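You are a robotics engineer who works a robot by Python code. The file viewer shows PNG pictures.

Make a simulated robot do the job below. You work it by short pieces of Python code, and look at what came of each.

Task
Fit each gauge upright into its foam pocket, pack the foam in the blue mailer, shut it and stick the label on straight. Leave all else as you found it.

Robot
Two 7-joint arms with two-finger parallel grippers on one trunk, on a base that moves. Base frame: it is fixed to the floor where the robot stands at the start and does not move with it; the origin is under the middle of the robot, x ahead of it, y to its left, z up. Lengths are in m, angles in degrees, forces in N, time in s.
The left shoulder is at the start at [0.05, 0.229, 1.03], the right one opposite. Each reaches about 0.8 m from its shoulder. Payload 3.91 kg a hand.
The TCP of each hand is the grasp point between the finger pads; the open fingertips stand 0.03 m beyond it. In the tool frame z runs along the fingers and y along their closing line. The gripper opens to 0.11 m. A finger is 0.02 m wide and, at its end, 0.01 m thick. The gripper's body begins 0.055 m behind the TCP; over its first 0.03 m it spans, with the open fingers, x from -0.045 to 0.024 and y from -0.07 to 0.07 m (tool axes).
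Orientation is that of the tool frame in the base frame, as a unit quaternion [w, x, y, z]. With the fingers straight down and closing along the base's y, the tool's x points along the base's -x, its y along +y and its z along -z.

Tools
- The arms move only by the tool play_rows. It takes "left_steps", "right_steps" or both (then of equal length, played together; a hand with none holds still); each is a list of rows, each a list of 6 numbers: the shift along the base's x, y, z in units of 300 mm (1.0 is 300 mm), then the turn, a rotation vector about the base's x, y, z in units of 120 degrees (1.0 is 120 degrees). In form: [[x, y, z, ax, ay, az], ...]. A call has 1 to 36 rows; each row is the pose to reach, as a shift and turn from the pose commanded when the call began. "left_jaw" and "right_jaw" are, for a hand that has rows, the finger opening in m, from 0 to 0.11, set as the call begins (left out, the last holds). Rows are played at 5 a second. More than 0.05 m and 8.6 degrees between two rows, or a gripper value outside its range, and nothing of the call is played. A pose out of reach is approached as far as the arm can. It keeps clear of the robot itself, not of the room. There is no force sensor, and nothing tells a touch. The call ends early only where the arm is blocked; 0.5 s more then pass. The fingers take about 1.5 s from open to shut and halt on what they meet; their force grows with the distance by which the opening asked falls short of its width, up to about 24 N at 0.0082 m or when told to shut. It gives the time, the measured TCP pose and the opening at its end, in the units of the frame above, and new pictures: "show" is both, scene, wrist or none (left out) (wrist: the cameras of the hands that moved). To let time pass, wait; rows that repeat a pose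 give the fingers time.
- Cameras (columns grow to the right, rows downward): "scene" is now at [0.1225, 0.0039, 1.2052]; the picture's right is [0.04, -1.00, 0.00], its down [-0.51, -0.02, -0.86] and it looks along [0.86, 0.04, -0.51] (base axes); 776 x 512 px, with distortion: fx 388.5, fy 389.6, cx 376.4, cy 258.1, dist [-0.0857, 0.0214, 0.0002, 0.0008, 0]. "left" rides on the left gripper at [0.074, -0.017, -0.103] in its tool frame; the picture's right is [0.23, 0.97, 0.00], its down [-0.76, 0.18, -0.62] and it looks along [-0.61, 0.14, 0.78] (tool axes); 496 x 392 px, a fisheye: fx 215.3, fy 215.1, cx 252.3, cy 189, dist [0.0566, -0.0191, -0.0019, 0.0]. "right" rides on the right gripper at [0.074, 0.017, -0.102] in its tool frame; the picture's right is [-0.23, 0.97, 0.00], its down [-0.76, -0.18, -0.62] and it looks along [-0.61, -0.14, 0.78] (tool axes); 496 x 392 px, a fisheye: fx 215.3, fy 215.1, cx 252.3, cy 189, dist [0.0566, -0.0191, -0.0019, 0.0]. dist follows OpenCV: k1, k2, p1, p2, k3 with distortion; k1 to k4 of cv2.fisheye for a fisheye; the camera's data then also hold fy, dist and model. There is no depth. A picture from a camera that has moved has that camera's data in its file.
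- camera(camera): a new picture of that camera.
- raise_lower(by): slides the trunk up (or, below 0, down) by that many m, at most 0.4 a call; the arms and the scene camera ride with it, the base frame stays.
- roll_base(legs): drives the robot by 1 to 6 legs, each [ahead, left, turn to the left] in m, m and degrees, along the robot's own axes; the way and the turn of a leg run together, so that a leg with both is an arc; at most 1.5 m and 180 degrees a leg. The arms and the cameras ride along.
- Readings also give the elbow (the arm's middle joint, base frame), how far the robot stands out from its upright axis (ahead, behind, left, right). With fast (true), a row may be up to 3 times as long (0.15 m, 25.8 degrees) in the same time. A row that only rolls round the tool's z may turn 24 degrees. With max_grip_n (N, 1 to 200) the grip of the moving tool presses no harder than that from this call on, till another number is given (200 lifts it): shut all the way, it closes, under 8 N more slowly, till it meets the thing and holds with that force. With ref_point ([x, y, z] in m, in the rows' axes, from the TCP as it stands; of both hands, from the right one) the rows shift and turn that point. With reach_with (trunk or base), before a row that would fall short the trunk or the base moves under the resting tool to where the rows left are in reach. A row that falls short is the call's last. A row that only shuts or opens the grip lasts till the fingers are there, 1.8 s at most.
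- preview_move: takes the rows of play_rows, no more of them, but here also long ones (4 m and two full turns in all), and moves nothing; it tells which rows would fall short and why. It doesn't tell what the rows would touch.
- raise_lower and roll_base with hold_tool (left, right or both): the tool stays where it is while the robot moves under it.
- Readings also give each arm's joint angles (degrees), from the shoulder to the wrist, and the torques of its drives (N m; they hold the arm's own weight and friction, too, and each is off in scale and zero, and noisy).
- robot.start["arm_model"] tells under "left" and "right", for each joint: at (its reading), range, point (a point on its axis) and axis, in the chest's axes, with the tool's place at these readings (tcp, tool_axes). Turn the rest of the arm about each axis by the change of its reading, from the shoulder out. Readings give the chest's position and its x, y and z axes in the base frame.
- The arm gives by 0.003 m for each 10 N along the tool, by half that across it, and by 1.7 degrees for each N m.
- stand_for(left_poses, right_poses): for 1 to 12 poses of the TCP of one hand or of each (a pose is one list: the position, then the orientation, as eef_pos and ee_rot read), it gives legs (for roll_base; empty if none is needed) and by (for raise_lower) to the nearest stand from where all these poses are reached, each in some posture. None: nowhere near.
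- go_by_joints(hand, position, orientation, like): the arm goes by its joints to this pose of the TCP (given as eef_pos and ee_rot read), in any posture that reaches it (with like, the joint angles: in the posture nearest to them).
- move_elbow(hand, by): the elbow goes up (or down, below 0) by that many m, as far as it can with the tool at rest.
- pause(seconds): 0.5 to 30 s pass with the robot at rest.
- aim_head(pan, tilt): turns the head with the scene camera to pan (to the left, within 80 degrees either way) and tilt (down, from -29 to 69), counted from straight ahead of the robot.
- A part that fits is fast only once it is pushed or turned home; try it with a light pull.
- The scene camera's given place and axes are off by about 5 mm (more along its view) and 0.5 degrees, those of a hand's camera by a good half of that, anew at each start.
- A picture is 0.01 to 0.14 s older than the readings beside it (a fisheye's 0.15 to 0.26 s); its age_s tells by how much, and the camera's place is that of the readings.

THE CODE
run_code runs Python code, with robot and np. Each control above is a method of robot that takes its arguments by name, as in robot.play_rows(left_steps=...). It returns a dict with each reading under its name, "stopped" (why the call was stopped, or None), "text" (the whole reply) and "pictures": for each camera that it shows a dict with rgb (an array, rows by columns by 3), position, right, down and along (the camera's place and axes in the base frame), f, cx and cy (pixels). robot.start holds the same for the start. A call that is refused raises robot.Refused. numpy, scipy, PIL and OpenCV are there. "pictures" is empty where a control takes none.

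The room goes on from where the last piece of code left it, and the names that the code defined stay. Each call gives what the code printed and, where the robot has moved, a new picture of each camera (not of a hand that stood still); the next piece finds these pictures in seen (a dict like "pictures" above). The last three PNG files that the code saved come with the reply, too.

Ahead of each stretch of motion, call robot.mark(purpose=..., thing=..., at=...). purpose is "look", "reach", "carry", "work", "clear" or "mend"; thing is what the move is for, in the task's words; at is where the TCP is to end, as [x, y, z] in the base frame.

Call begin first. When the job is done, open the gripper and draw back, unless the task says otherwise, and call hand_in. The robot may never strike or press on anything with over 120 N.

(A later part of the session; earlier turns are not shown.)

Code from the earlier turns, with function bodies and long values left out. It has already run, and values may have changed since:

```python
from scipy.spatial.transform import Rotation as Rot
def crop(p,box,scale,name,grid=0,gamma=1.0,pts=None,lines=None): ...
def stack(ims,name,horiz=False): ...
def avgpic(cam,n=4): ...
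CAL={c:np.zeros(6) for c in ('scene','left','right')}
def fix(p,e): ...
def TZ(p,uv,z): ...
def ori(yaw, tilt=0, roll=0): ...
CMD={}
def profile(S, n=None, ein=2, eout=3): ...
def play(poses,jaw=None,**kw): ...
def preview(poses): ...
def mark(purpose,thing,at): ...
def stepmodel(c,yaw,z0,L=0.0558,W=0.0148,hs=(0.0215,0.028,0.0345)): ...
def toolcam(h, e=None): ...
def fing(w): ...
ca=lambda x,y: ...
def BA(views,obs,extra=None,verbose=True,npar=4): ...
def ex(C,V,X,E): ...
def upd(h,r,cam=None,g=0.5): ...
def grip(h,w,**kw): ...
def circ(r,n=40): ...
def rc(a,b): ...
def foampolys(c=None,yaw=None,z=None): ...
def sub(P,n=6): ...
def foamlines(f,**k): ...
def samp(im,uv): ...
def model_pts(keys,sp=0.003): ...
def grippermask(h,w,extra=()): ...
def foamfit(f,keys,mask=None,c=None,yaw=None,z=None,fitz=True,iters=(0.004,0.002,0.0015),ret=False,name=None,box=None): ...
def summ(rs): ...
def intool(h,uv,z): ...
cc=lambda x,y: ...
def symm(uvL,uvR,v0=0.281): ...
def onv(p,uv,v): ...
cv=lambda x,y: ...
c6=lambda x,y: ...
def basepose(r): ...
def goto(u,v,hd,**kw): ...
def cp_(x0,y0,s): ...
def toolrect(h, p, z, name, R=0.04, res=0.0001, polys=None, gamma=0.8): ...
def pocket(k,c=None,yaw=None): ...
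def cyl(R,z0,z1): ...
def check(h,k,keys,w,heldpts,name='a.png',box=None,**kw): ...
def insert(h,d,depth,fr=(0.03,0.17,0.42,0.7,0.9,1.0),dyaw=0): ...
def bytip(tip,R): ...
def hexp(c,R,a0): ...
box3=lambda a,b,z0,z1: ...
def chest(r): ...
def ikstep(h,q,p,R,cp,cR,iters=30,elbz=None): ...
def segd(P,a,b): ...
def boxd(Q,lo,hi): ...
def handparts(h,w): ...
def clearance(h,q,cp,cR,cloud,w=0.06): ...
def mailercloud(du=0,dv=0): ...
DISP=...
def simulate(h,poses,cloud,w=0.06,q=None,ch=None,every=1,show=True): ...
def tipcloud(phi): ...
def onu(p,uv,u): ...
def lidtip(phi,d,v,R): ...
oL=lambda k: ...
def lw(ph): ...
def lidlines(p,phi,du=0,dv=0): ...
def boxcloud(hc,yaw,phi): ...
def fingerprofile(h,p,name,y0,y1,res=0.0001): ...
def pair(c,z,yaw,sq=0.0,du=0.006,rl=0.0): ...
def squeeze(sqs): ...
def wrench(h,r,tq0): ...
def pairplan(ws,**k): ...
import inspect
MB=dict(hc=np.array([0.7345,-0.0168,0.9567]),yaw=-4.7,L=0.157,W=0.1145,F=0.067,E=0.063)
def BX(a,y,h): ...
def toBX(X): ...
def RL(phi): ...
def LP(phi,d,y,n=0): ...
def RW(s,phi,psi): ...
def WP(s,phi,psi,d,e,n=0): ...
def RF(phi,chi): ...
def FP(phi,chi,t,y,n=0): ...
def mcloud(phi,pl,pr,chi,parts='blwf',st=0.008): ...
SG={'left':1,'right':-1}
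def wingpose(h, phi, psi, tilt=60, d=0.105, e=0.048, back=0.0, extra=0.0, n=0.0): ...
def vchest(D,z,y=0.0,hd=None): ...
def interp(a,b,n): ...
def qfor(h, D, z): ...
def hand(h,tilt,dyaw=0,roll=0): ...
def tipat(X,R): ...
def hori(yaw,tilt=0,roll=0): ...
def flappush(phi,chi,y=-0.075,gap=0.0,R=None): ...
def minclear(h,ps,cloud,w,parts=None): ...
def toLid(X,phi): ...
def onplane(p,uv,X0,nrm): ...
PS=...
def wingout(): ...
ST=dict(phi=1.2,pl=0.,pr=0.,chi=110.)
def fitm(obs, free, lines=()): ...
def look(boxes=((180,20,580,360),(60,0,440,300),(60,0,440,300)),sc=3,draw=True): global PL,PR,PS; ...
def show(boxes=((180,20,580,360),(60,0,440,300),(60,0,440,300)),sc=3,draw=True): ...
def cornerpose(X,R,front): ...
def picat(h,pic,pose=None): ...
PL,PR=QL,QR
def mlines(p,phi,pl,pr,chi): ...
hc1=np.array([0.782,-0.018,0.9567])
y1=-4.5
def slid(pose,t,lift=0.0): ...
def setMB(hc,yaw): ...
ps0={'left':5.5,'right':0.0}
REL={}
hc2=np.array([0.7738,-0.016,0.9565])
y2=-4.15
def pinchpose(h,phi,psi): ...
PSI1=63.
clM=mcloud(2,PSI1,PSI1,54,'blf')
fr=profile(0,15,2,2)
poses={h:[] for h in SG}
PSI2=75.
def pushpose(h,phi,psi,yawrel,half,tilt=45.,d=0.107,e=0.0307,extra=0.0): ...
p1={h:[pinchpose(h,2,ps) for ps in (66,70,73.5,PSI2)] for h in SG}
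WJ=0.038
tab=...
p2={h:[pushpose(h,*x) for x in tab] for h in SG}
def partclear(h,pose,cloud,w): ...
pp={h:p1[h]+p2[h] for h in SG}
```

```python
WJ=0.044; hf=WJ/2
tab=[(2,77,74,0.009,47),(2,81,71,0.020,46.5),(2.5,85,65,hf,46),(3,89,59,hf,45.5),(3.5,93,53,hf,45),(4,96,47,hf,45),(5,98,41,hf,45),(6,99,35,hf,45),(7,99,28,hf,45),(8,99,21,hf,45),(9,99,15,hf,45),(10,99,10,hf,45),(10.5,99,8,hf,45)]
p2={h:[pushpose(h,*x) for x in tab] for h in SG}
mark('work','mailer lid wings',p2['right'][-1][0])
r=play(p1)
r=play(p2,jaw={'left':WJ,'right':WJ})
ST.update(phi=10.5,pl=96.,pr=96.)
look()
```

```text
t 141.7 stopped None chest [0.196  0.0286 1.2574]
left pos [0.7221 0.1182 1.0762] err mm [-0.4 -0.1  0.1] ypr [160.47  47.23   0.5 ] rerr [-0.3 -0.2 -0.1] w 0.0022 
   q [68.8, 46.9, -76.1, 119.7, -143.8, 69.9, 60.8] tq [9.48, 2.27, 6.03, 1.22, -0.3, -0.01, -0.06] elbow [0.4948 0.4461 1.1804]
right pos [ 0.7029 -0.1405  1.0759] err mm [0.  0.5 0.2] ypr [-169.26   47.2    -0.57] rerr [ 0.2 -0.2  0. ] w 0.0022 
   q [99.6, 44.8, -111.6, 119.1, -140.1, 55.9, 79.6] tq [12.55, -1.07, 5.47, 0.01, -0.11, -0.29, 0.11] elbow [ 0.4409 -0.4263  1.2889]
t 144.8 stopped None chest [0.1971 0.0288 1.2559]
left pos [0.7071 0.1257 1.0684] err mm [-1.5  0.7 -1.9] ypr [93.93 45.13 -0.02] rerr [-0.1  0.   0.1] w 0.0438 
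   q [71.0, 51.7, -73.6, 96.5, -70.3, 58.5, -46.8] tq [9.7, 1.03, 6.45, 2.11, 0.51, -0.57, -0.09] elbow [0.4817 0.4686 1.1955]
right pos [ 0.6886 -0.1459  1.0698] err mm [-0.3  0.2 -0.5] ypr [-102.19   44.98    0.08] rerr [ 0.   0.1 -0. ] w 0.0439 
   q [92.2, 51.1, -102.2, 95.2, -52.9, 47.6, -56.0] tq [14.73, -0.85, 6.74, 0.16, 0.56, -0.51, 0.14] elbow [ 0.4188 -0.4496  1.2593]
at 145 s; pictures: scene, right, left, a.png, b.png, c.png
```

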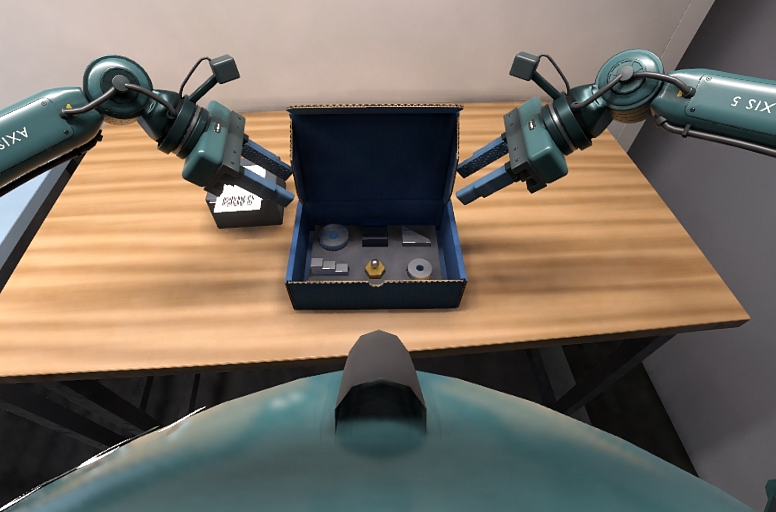

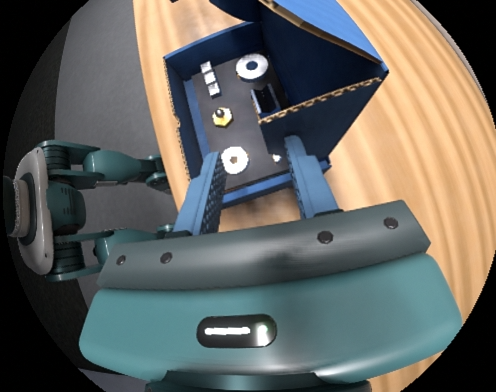

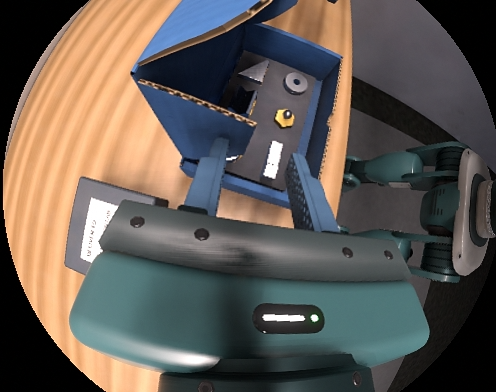

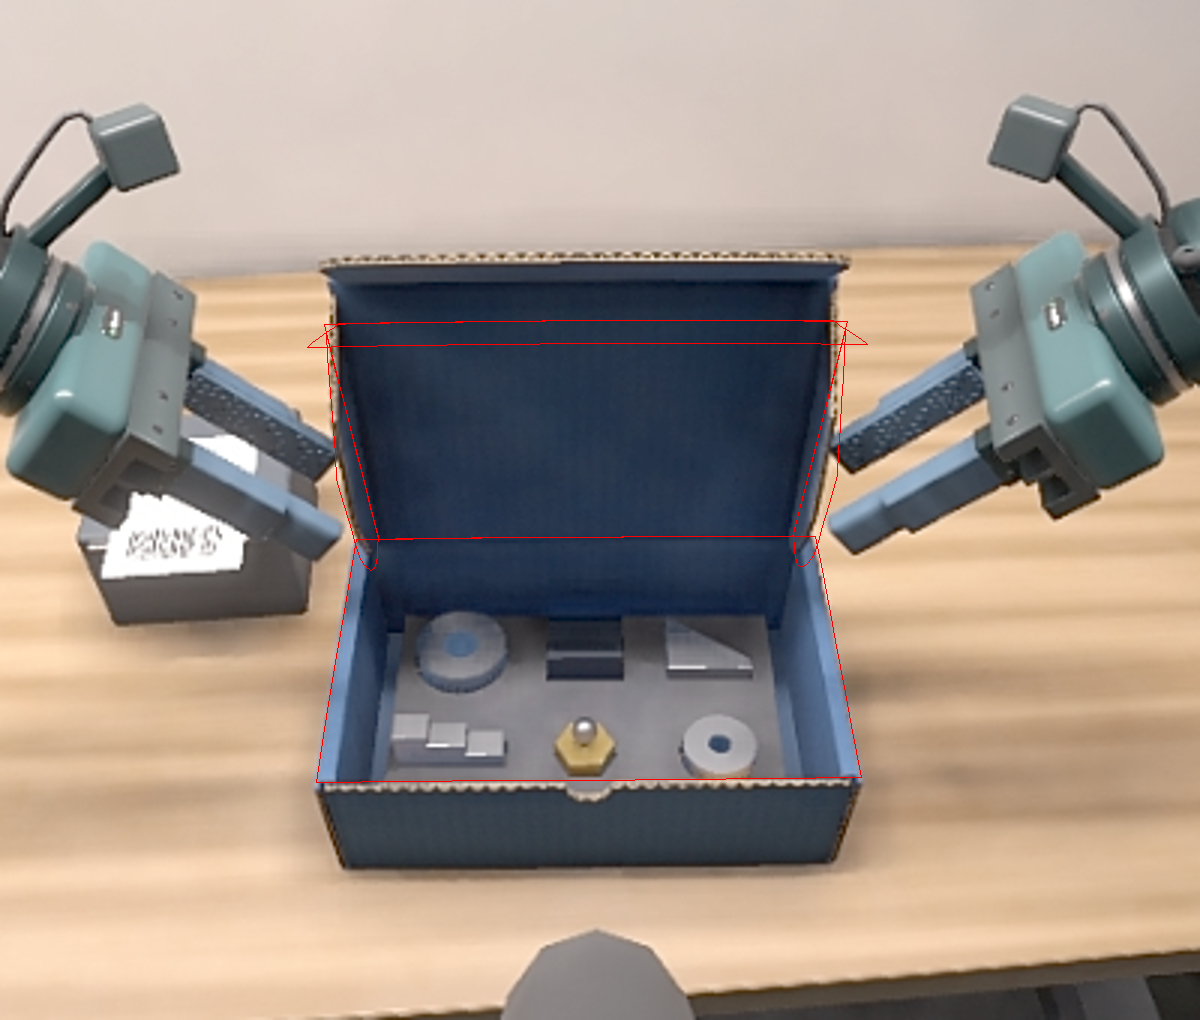

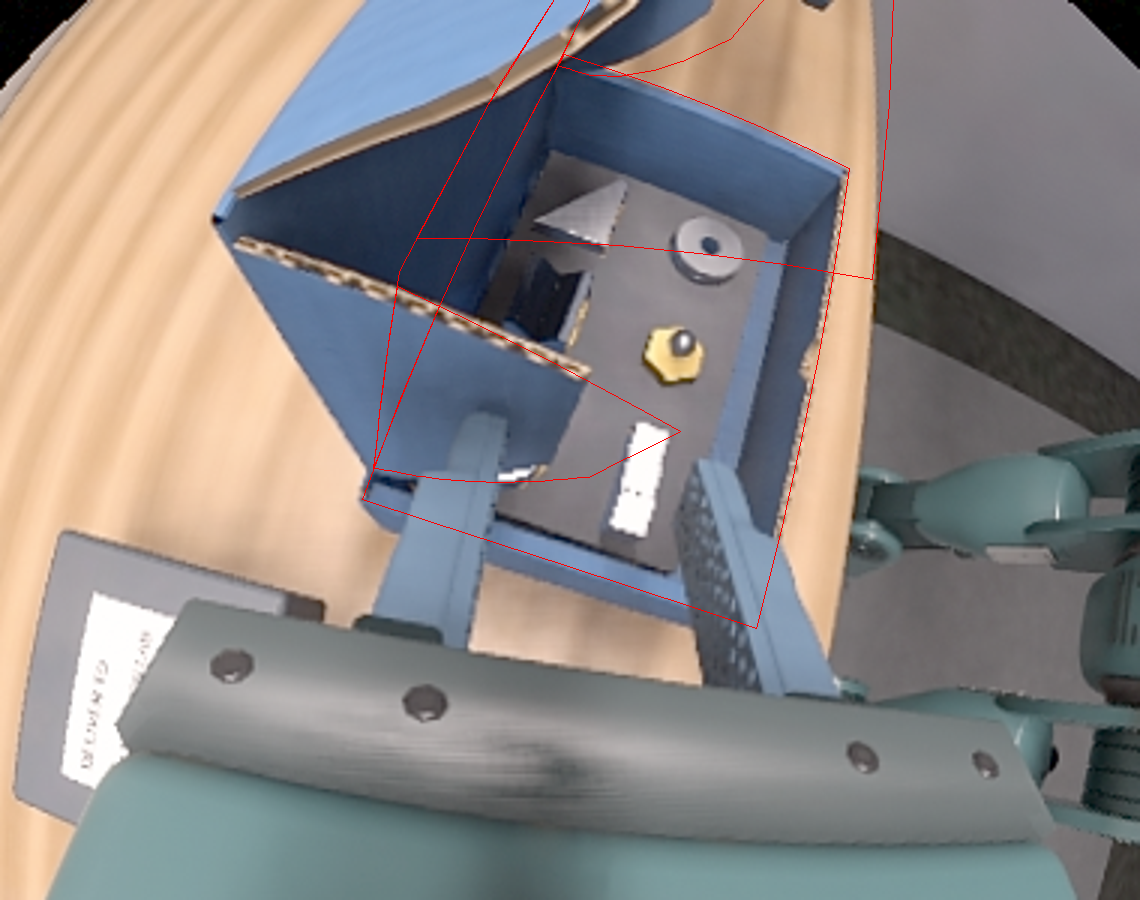

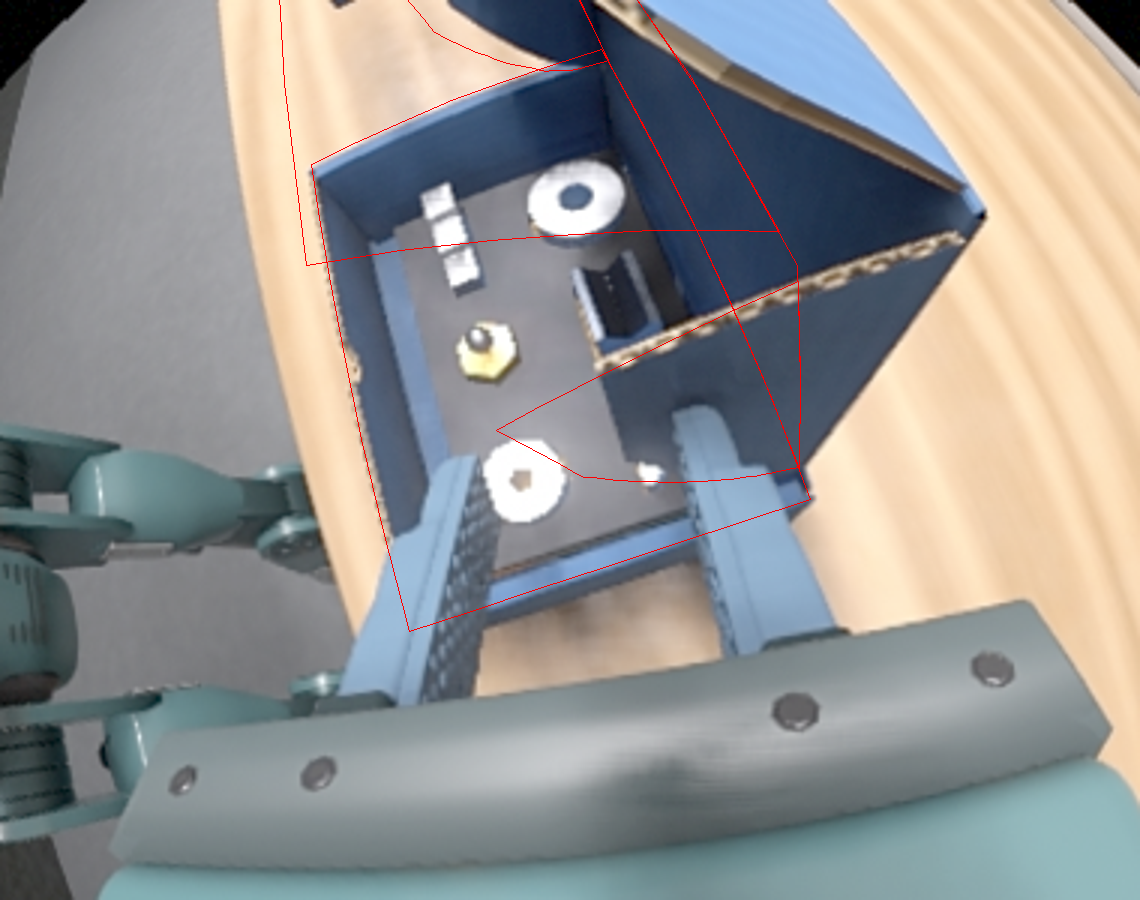

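```python
c2=cp_(60,0,3)
QL=picat('left',PL); QR=picat('right',PR)
ST.update(phi=1.,pl=97.,pr=97.)
obs=[(QL,c2(589,374),lambda:WP(1,ST['phi'],ST['pl'],.128,.0635)),(QR,c2(596,367),lambda:WP(-1,ST['phi'],ST['pr'],.128,.0635)),
     (QL,c2(236,241),lambda:WP(1,ST['phi'],ST['pl'],.152,.003)),(QR,c2(962,236),lambda:WP(-1,ST['phi'],ST['pr'],.152,.003)),
     (QL,c2(848,171),lambda:BX(.163,-.127,0)),(QR,c2(313,170),lambda:BX(.163,.127,0)),
     (QL,c2(362,495),lambda:BX(0,.127,0)),(QR,c2(812,497),lambda:BX(0,-.127,0))]
ln=[(QL,c2(*xy),lambda:BX(0,.127,0),lambda:BX(.163,.127,0)) for xy in [(520,544),(660,594)]]+[(QR,c2(*xy),lambda:BX(0,-.127,0),lambda:BX(.163,-.127,0)) for xy in [(520,593),(660,545)]]
fitm(obs,['u','v','yaw','phi','pl','pr'],ln)
for h in SG:
    s_=SG[h]; p,R=CMD[h]
    print(h,[np.round(toLid(p+R@np.array([0.01,k*s_*hf,0.03]),ST['phi']),4) for k in (-1,1)],np.round(wrench(h,r,np.array(r[h+'_joint torques'])*0),1))
PL,PR=QL,QR; show()
```

```text
{'u': 0.7731, 'v': -0.0166, 'yaw': -4.1001, 'phi': -1.3149, 'pl': 95.3702, 'pr': 96.1463} res [-1.8 -0.4  1.4 -0.3  1.6  0.8 -0.9  1.   0.1 -0.4 -0.6 -1.5 -0.   2.3  0.   1.9 -3.  -1.6  1.9  2.6]
left [array([-0.051 ,  0.1117,  0.0985]), array([-0.0946,  0.1056,  0.0975])] [-1.7  7.4 16.6]
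right [array([-0.0512, -0.1103,  0.0985]), array([-0.0948, -0.1041,  0.0975])] [-3.3 -7.7 20.9]
at 145 s; pictures: a.png, b.png, c.png
```

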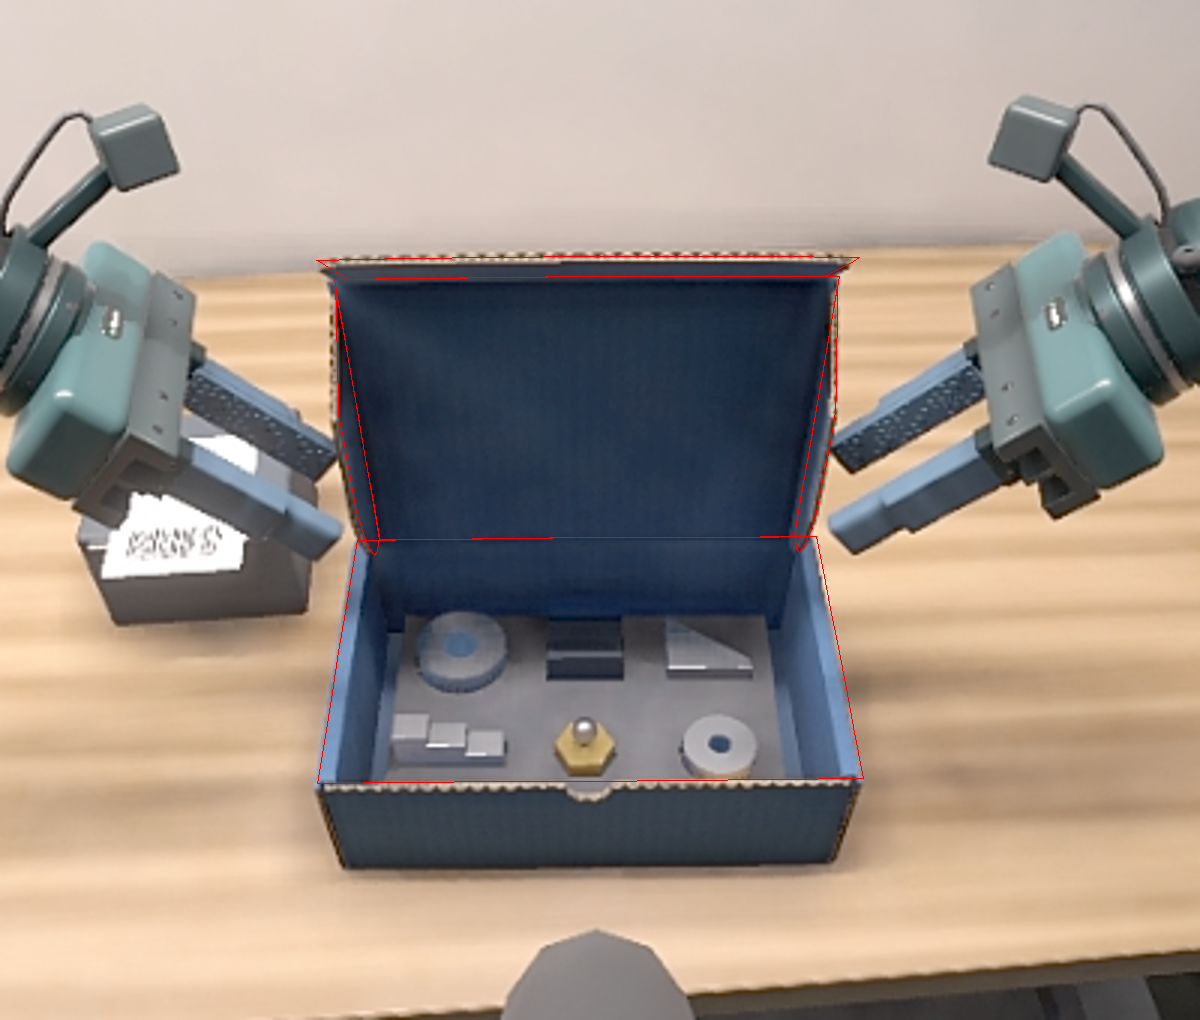

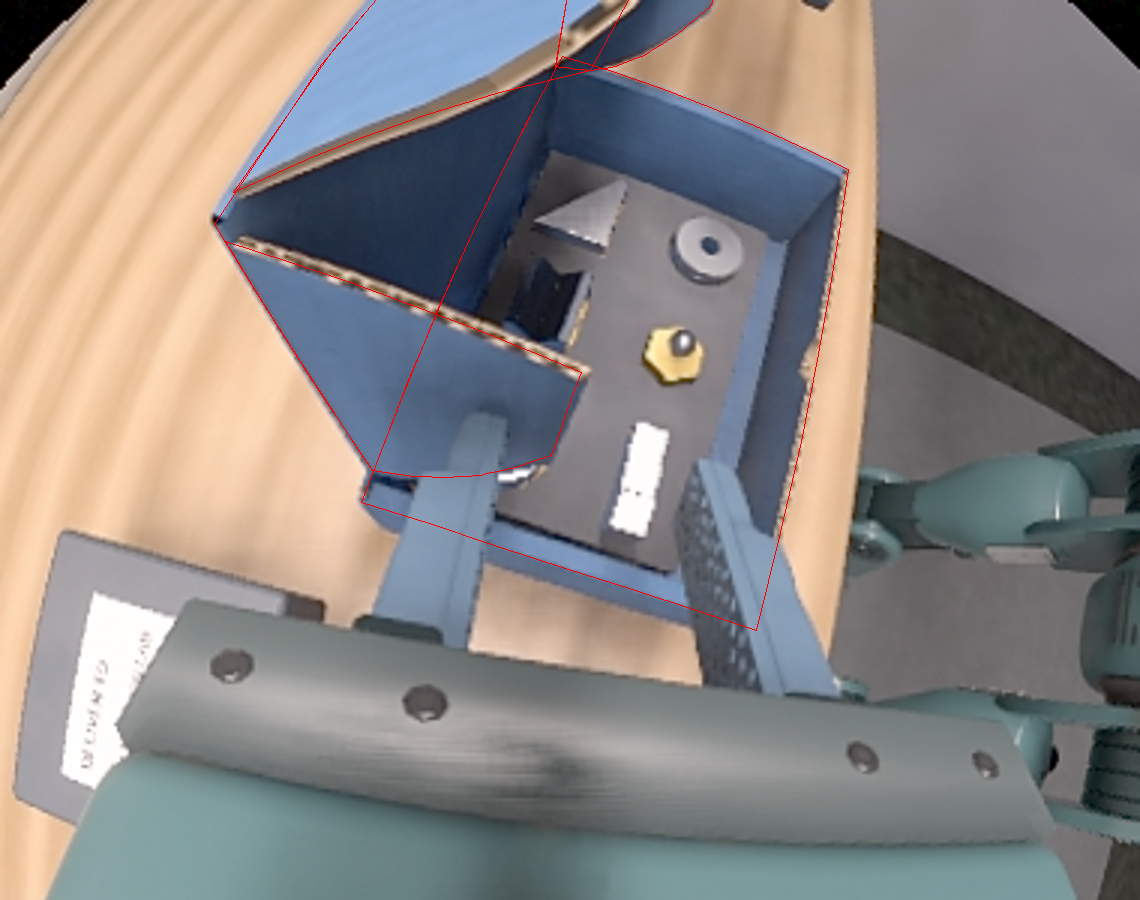

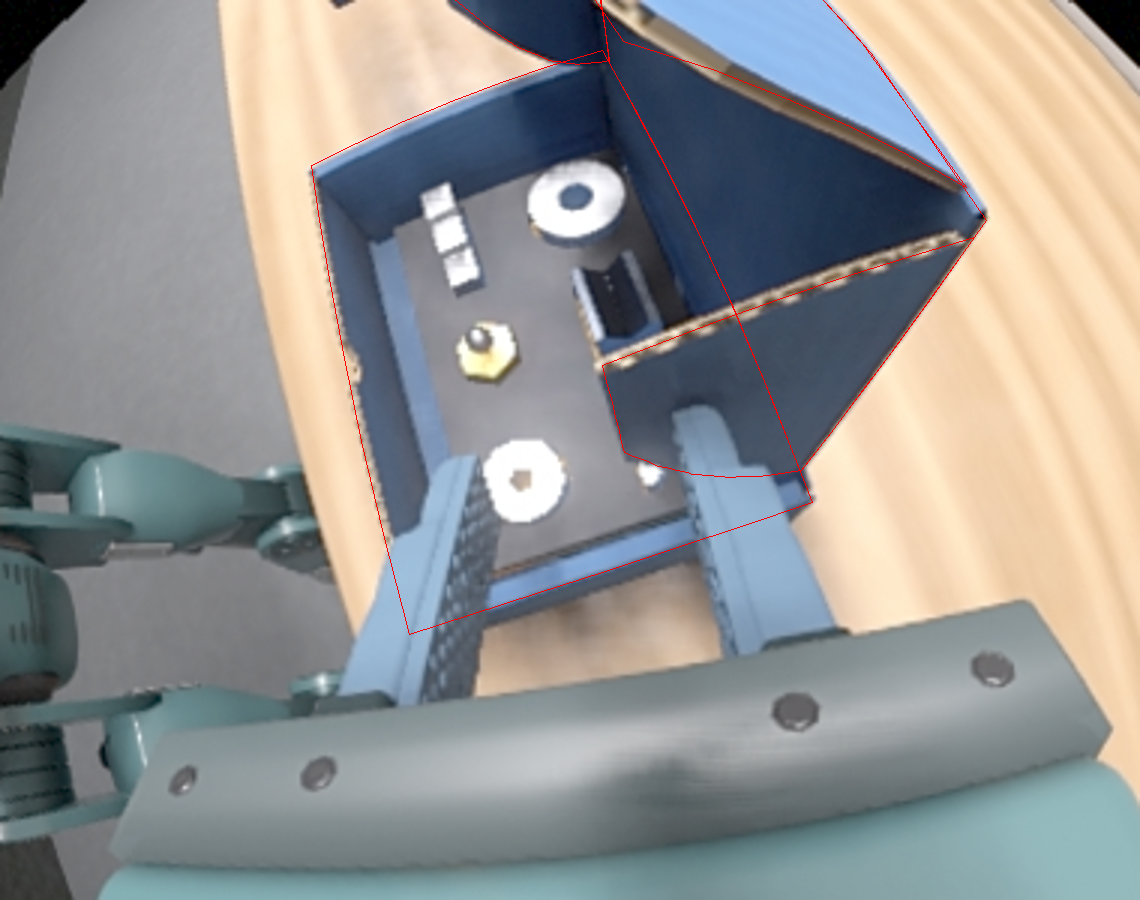

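```python
def cpose(h,phi,C,yawrel,w,tilt=45.,roll=None):
    # rear pad's upper tip corner at lid coords C=(n,|y|,d); the hand rolls with the lid by `roll`
    s_=SG[h]; roll=phi if roll is None else roll
    R=RL(roll)@ori(s_*(90+yawrel),tilt)
    return (LP(phi,C[2],s_*C[1],C[0])-R@np.array([0.01,-s_*w/2,0.03]),R)
def corners(h,pose,w,phi):
    s_=SG[h]; p,R=pose
    return np.array([toLid(p+R@np.array([0.01,s_*k,0.03]),phi)*[1,s_,1] for k in (-w/2-0.008,-w/2,w/2,w/2+0.008)])
def wingangle(h,pose,w,phi):
    c=corners(h,pose,w,phi); c=c[(c[:,0]<-0.003)&(c[:,0]>-0.063)]
    return np.round(90+np.degrees(np.arctan((0.116-c[:,1])/-c[:,0])),1)
f0=-1.3
t1=[(f0,(-0.047,0.1115,0.103),2,0.026),(f0,(-0.040,0.1128,0.109),-2,0.02),(f0,(-0.030,0.1138,0.114),-2,0.02)]
WS=0.046
t2=[(f0,(-0.006,0.1165,0.118),0,WS),(f0,(0.007,0.1168,0.121),0,WS),(f0,(0.0085,0.1105,0.122),-5,WS),(0,(0.005,0.104,0.122),-11,WS),(3,(0.0018,0.1000,0.122),-15,WS),(7,(0.0018,0.0998,0.122),-15,WS),(10,(0.0018,0.0998,0.122),-15,WS)]
p1={h:[cpose(h,*x,roll=0) for x in t1] for h in SG}; p2={h:[cpose(h,*x,roll=max(x[0],0)) for x in t2] for h in SG}
for x,pp in zip(t1+t2,p1['left']+p2['left']): print(np.round(corners('left',pp,x[3],x[0])[:,:2],4).tolist(),wingangle('left',pp,x[3],x[0]))
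p3={h:[cpose(h,ph,(0.0018,0.0998,0.122),-15,WS) for ph in np.linspace(14,58,8)] for h in SG}
pp={h:p1[h]+p2[h]+p3[h] for h in SG}
for h in SG: simulate(h,pp[h],np.r_[mcloud(5,0,0,54,'b'),DISP],WS,every=3)
preview(pp)
```

```text
[[-0.039, 0.1118], [-0.047, 0.1115], [-0.073, 0.1106], [-0.081, 0.1103]] [96.2 95.5]
[[-0.032, 0.1125], [-0.04, 0.1128], [-0.06, 0.1135], [-0.068, 0.1138]] [96.2 94.6 92.4]
[[-0.022, 0.1135], [-0.03, 0.1138], [-0.05, 0.1145], [-0.058, 0.1148]] [96.4 94.2 91.7 91.2]
[[0.002, 0.1165], [-0.006, 0.1165], [-0.052, 0.1165], [-0.06, 0.1165]] [85.2 89.4 89.5]
[[0.015, 0.1168], [0.007, 0.1168], [-0.039, 0.1168], [-0.047, 0.1168]] [88.8 89. ]
[[0.0165, 0.1098], [0.0085, 0.1105], [-0.0373, 0.1145], [-0.0453, 0.1152]] [92.3 91. ]
[[0.0129, 0.1025], [0.005, 0.104], [-0.0402, 0.1128], [-0.048, 0.1143]] [94.6 92. ]
[[0.0095, 0.0979], [0.0018, 0.1], [-0.0426, 0.1119], [-0.0504, 0.114]] [95.5 92.3]
[[0.0095, 0.0977], [0.0018, 0.0998], [-0.0426, 0.1117], [-0.0504, 0.1138]] [95.8 92.5]
[[0.0095, 0.0977], [0.0018, 0.0998], [-0.0426, 0.1117], [-0.0504, 0.1138]] [95.8 92.5]
0 [0.725 0.127 1.075] e0.000 q [ 72  48 -72  88 -66  65 -56] elb [0.5  0.45 1.19] {'t-': 0.09, 't+': 0.09, 'f+': 0.106}
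3 [0.757 0.13  1.089] e0.000 q [ 75  42 -72  77 -64  72 -62] elb [0.52 0.43 1.2 ] {'t+': 0.104, 't-': 0.104, 'f+': 0.121}
6 [0.771 0.12  1.093] e0.000 q [ 77  34 -71  63 -61  82 -75] elb [0.54 0.39 1.2 ] {'t+': 0.108, 't-': 0.108, 'f-': 0.124}
9 [0.746 0.119 1.088] e0.000 q [ 75  40 -71  77 -65  75 -77] elb [0.52 0.42 1.2 ] {'t+': 0.098, 't-': 0.107, 'f+': 0.114}
12 [0.71  0.121 1.072] e0.000 q [ 69  52 -71  99 -76  58 -77] elb [0.48 0.47 1.19] {'t+': 0.074, 'f+': 0.089, 't-': 0.099}
15 [0.677 0.124 1.043] e0.000 q [ 62  61 -74 115 -96  37 -75] elb [0.44 0.5  1.18] {'t+': 0.04, 'f+': 0.053, 't-': 0.08}
17 [0.661 0.125 1.018] e0.000 q [  53   64  -75  120 -120   24  -67] elb [0.41 0.51 1.17] {'t+': 0.015, 'f+': 0.026, 't-': 0.062}
0 [ 0.705 -0.151  1.075] e0.000 q [ 91  47 -99  87 -48  56 -65] elb [ 0.43 -0.44  1.26] {'t+': 0.09, 't-': 0.09, 'f-': 0.106}
3 [ 0.737 -0.159  1.089] e0.000 q [ 91  42 -97  75 -46  63 -71] elb [ 0.45 -0.42  1.26] {'t+': 0.104, 't-': 0.104, 'f+': 0.121}
6 [ 0.751 -0.152  1.093] e0.000 q [ 90  34 -95  61 -43  75 -82] elb [ 0.48 -0.38  1.25] {'t-': 0.108, 't+': 0.108, 'f+': 0.124}
9 [ 0.727 -0.147  1.088] e0.000 q [ 90  41 -95  76 -48  66 -85] elb [ 0.46 -0.41  1.25] {'t-': 0.098, 't+': 0.107, 'f-': 0.114}
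12 [ 0.691 -0.144  1.072] e0.000 q [ 89  52 -98  97 -60  47 -85] elb [ 0.42 -0.45  1.25] {'t-': 0.074, 'f-': 0.089, 't+': 0.099}
15 [ 0.658 -0.142  1.043] e0.000 q [  88   60 -105  114  -85   24  -78] elb [ 0.38 -0.48  1.24] {'t-': 0.04, 'f-': 0.053, 't+': 0.08}
17 [ 0.642 -0.141  1.018] e0.000 q [  77   63 -102  119 -124   15  -56] elb [ 0.36 -0.48  1.22] {'t-': 0.015, 'f-': 0.026, 't+': 0.062}
18 rows; every row is in reach
at 145 s; pictures: scene
```

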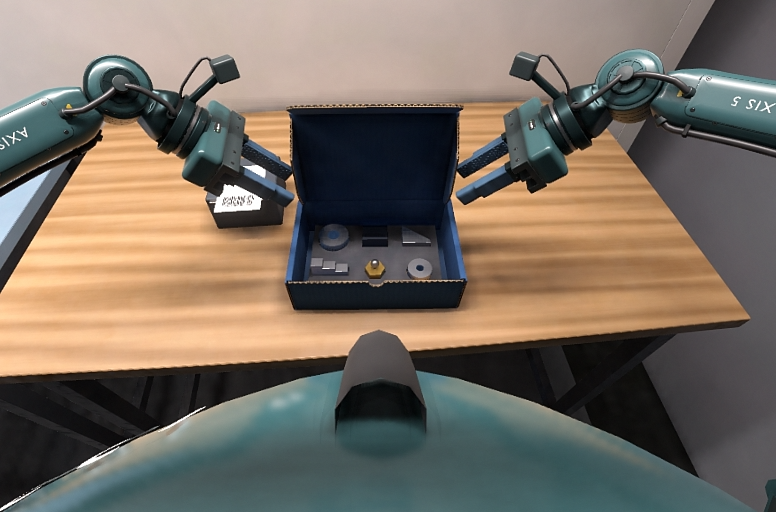

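```python
mark('work','mailer lid',p2['right'][-1][0])
r=play(p1,jaw={'left':0.02,'right':0.02})
PL1=picat('left',robot.camera(camera='left')['pictures']['left']); PR1=picat('right',robot.camera(camera='right')['pictures']['right'])
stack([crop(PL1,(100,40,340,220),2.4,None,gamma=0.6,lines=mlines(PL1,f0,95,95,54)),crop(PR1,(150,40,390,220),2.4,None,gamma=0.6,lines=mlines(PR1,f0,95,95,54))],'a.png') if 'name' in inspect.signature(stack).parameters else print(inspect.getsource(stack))
```

```text
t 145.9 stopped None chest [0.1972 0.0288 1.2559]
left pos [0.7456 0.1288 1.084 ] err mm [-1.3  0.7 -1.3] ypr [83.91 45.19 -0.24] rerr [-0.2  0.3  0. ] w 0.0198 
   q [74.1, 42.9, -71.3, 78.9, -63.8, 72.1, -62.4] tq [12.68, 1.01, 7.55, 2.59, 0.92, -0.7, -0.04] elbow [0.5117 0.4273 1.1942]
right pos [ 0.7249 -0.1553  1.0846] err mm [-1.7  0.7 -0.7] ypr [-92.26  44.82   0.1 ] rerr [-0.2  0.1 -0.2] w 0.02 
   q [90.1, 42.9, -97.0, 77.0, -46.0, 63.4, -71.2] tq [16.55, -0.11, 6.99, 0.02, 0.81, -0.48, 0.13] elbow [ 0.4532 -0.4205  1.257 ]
at 146 s; pictures: scene, right, left, a.png
```

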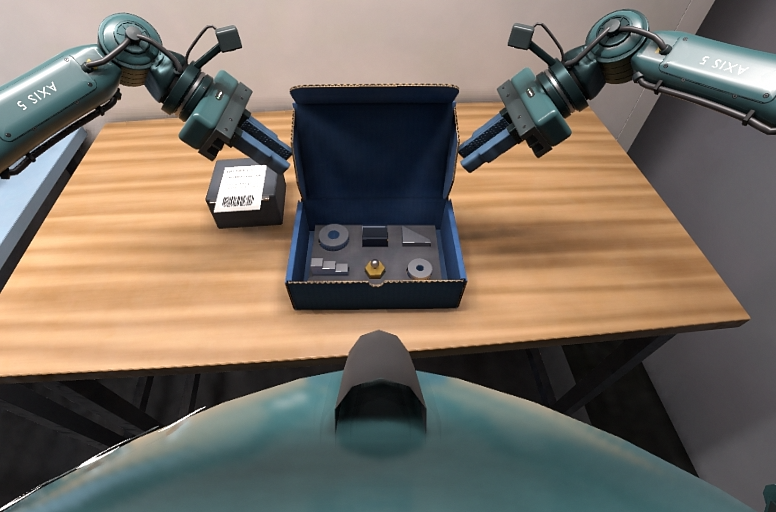

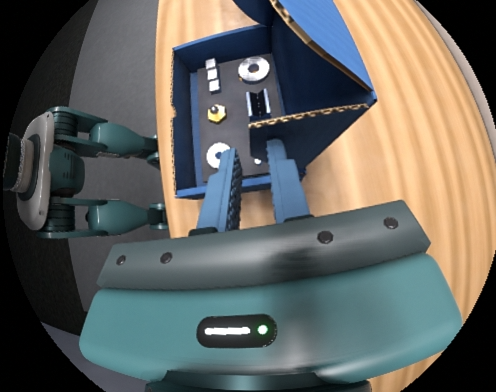

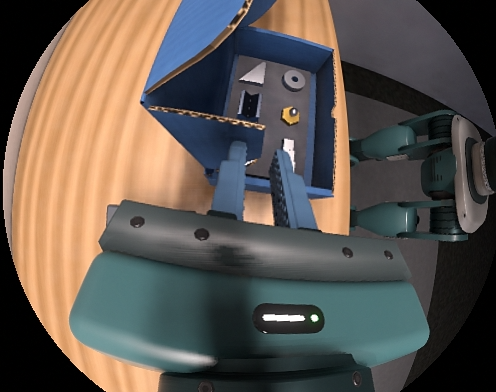

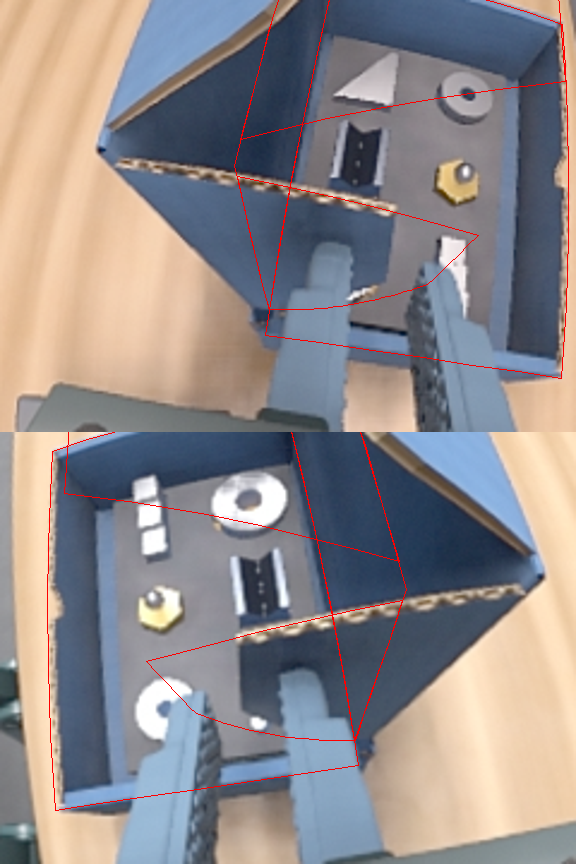

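```python
PS=fix(avgpic('scene'),CAL['scene']); PL=picat('left',avgpic('left')); PR=picat('right',avgpic('right'))
crop(PS,(270,70,490,320),4.5,'a.png',gamma=0.5,grid=10)
crop(PL,(130,20,350,220),5,'b.png',gamma=0.5,grid=10)
crop(PR,(160,20,390,220),5,'c.png',gamma=0.5,grid=10)
```

```text
at 146 s; pictures: a.png, b.png, c.png
```

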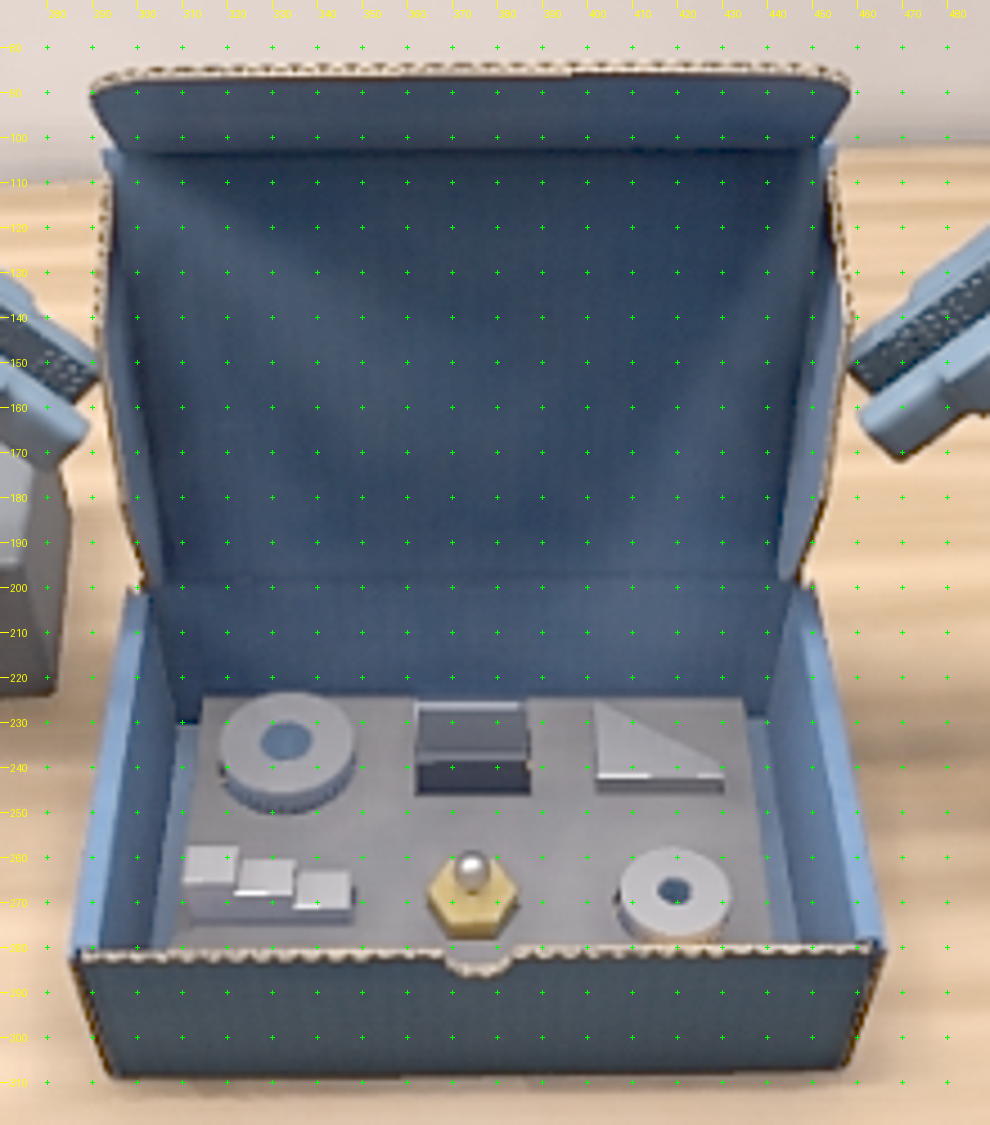

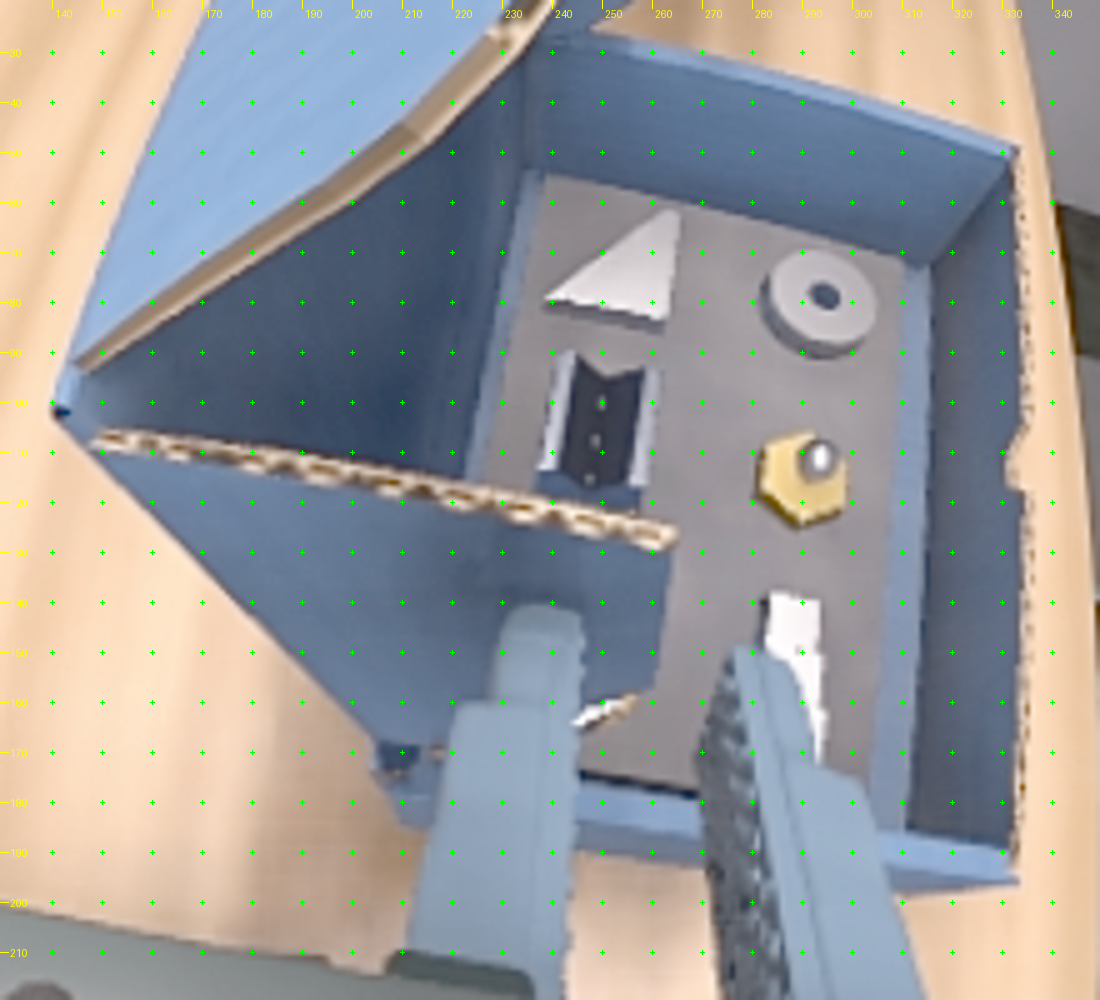

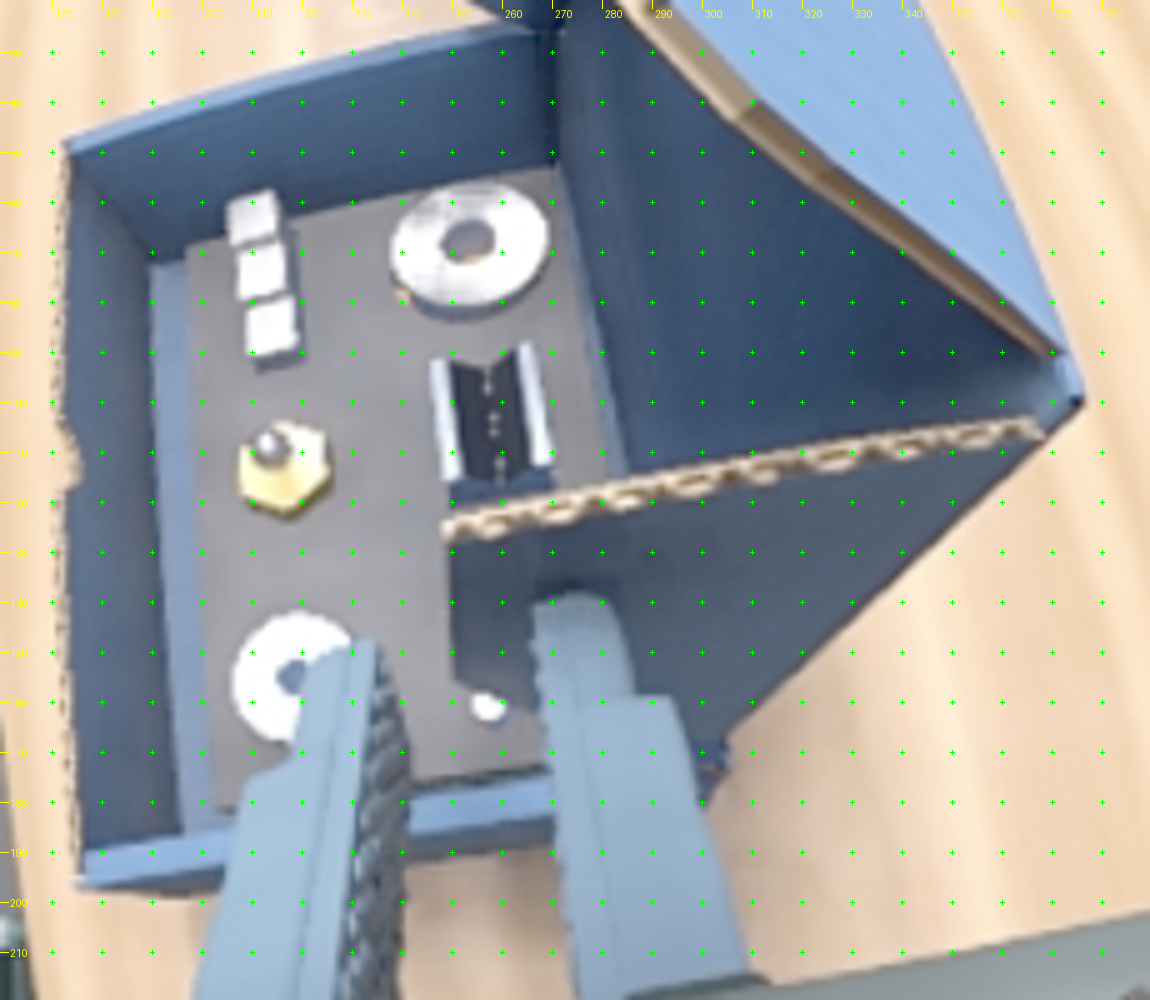

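```python
hcB=MB['hc'].copy(); yB=MB['yaw']
a_=cp_(130,20,5); b_=cp_(160,20,5); c1=cp_(270,70,4.5)
ST.update(phi=-10.,pl=94.,pr=94.,off=0.003,chi=54.)
def LPo(X): return X+(BX(-1,0,0)-BX(0,0,0))*ST['off']
obs=[(PL,a_(676,538),lambda:LPo(WP(1,ST['phi'],ST['pl'],.128,.064))),(PR,b_(443,531),lambda:LPo(WP(-1,ST['phi'],ST['pr'],.128,.064))),
     (PL,a_(96,440),lambda:LPo(WP(1,ST['phi'],ST['pl'],.152,.003))),(PR,b_(1040,427),lambda:LPo(WP(-1,ST['phi'],ST['pr'],.152,.003))),
     (PL,a_(654,686),lambda:LPo(WP(1,ST['phi'],ST['pl'],.0717,.064,0.0015))),(PR,b_(453,678),lambda:LPo(WP(-1,ST['phi'],ST['pr'],.0717,.064,0.0015))),
     (PL,a_(378,738),lambda:LPo(LP(ST['phi'],0.002,.1155,0.0015))),(PR,b_(726,735),lambda:LPo(LP(ST['phi'],0.002,-.1155,0.0015))),
     (PL,a_(1019,148),lambda:BX(.163,-.127,0)),(PR,b_(62,143),lambda:BX(.163,.127,0)),(PL,a_(1020,882),lambda:BX(.163,.127,0)),(PR,b_(73,887),lambda:BX(.163,-.127,0))]
fitm(obs,['u','v','yaw','phi','pl','pr','off'])
for h in SG: print(h,np.round(corners(h,(CMD[h][0]-(BX(-1,0,0)-BX(0,0,0))*ST['off'],CMD[h][1]),0.02,ST['phi']),4).tolist())
ln=[(PS,c1(*xy),lambda:LPo(FP(ST['phi'],ST['chi'],.066,.1))-[0.0025,0,0],lambda:LPo(FP(ST['phi'],ST['chi'],.066,-.1))-[0.0025,0,0]) for xy in [(200,71),(480,69),(760,68)]]
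fitm([],['chi'],ln)
for xy in [(250,579),(700,575)]: print(np.round(toBX(TZ(PS,c1(*xy),0.9567)),4))
for xy in [(127,587),(812,582),(70,962),(887,953)]: print(np.round(toBX(TZ(PS,c1(*xy),0.9567)),4))
```

```text
{'u': 0.7741, 'v': -0.0169, 'yaw': -3.9768, 'phi': -10.2374, 'pl': 93.2088, 'pr': 93.1885, 'off': 0.0057} res [-1.9  0.7  1.9 -0.   1.9  1.  -1.1  1.   0.5 -1.1 -0.5 -0.2 -0.4  1.3  0.2  1.3  0.1  0.2  0.  -0.4 -0.5  0.7 -0.4  0.5]
left [[-0.0458, 0.1137, 0.1082], [-0.0537, 0.114, 0.1068], [-0.0734, 0.1148, 0.1033], [-0.0812, 0.1151, 0.1018]]
right [[-0.0463, 0.1133, 0.1081], [-0.0542, 0.1136, 0.1067], [-0.0739, 0.1142, 0.1032], [-0.0817, 0.1145, 0.1017]]
{'chi': 52.2099} res [-0.1  0.2 -0. ]
[-0.0015  0.0834  0.0002]
[-0.0015 -0.0825  0.0002]
[0.0019 0.1285 0.0002]
[ 0.0025 -0.1236  0.0002]
[0.1684 0.1275 0.0002]
[ 0.1684 -0.1248  0.0002]
at 146 s; pictures: none, as the robot has not moved
```

```python
setMB([0.7738,-0.0167,0.9567],-4.05); hcB=MB['hc'].copy(); yB=MB['yaw']
def bpose(h,C,yawrel,w,tilt=45.,roll=0.):
    # rear pad's upper tip corner at box coords C=(a,|y|,h)
    s_=SG[h]; R=RL(roll)@ori(s_*(90+yawrel),tilt)
    return (BX(C[0],s_*C[1],C[2])-R@np.array([0.01,-s_*w/2,0.03]),R)
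def bcorn(h,pose,w):
    s_=SG[h]; p,R=pose
    return np.array([toBX(p+R@np.array([0.01,s_*k,0.03]))*[1,s_,1] for k in (-w/2-0.008,-w/2,w/2,w/2+0.008)])
for h in SG: print(np.round(bcorn(h,CMD[h],0.02),4).tolist())
t1=[((0.028,0.1185,0.1155),-8,0.02),((0.022,0.1220,0.1175),-13,0.02),((0.016,0.1225,0.119),-14,0.02)]
p1={h:[bpose(h,*x) for x in t1] for h in SG}
mark('work','mailer lid',p1['right'][-1][0])
r=play(p1)
PS=fix(avgpic('scene'),CAL['scene']); PL=picat('left',avgpic('left')); PR=picat('right',avgpic('right'))
crop(PS,(270,70,490,320),4.5,'a.png',gamma=0.5,grid=10)
crop(PL,(130,20,350,220),5,'b.png',gamma=0.5,grid=10)
crop(PR,(160,20,390,220),5,'c.png',gamma=0.5,grid=10)
```

```text
[[0.02, 0.1136, 0.1145], [0.028, 0.1138, 0.1145], [0.048, 0.1146, 0.1145], [0.056, 0.1148, 0.1145]]
[[0.0202, 0.1135, 0.1145], [0.0282, 0.1138, 0.1145], [0.0482, 0.1144, 0.1145], [0.0562, 0.1147, 0.1145]]
t 146.8 stopped None chest [0.1972 0.0289 1.256 ]
left pos [0.7637 0.1378 1.0886] err mm [-2.   1.2 -1.2] ypr [72.   45.42 -0.28] rerr [-0.3  0.4  0.1] w 0.0195 
   q [76.5, 35.3, -70.5, 62.4, -60.6, 85.6, -78.3] tq [13.57, -0.29, 5.98, 1.78, 0.88, -0.44, -0.07] elbow [0.5348 0.3942 1.2033]
right pos [ 0.7447 -0.167   1.091 ] err mm [0.5 0.4 1.2] ypr [-79.9   45.3   -0.05] rerr [0.3 0.  0.1] w 0.02 
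   q [88.6, 34.8, -94.1, 59.7, -43.1, 79.4, -86.4] tq [17.55, -0.19, 5.43, 0.52, 0.9, -0.13, 0.2] elbow [ 0.4786 -0.3861  1.2464]
at 147 s; pictures: scene, right, left, a.png, b.png, c.png
```

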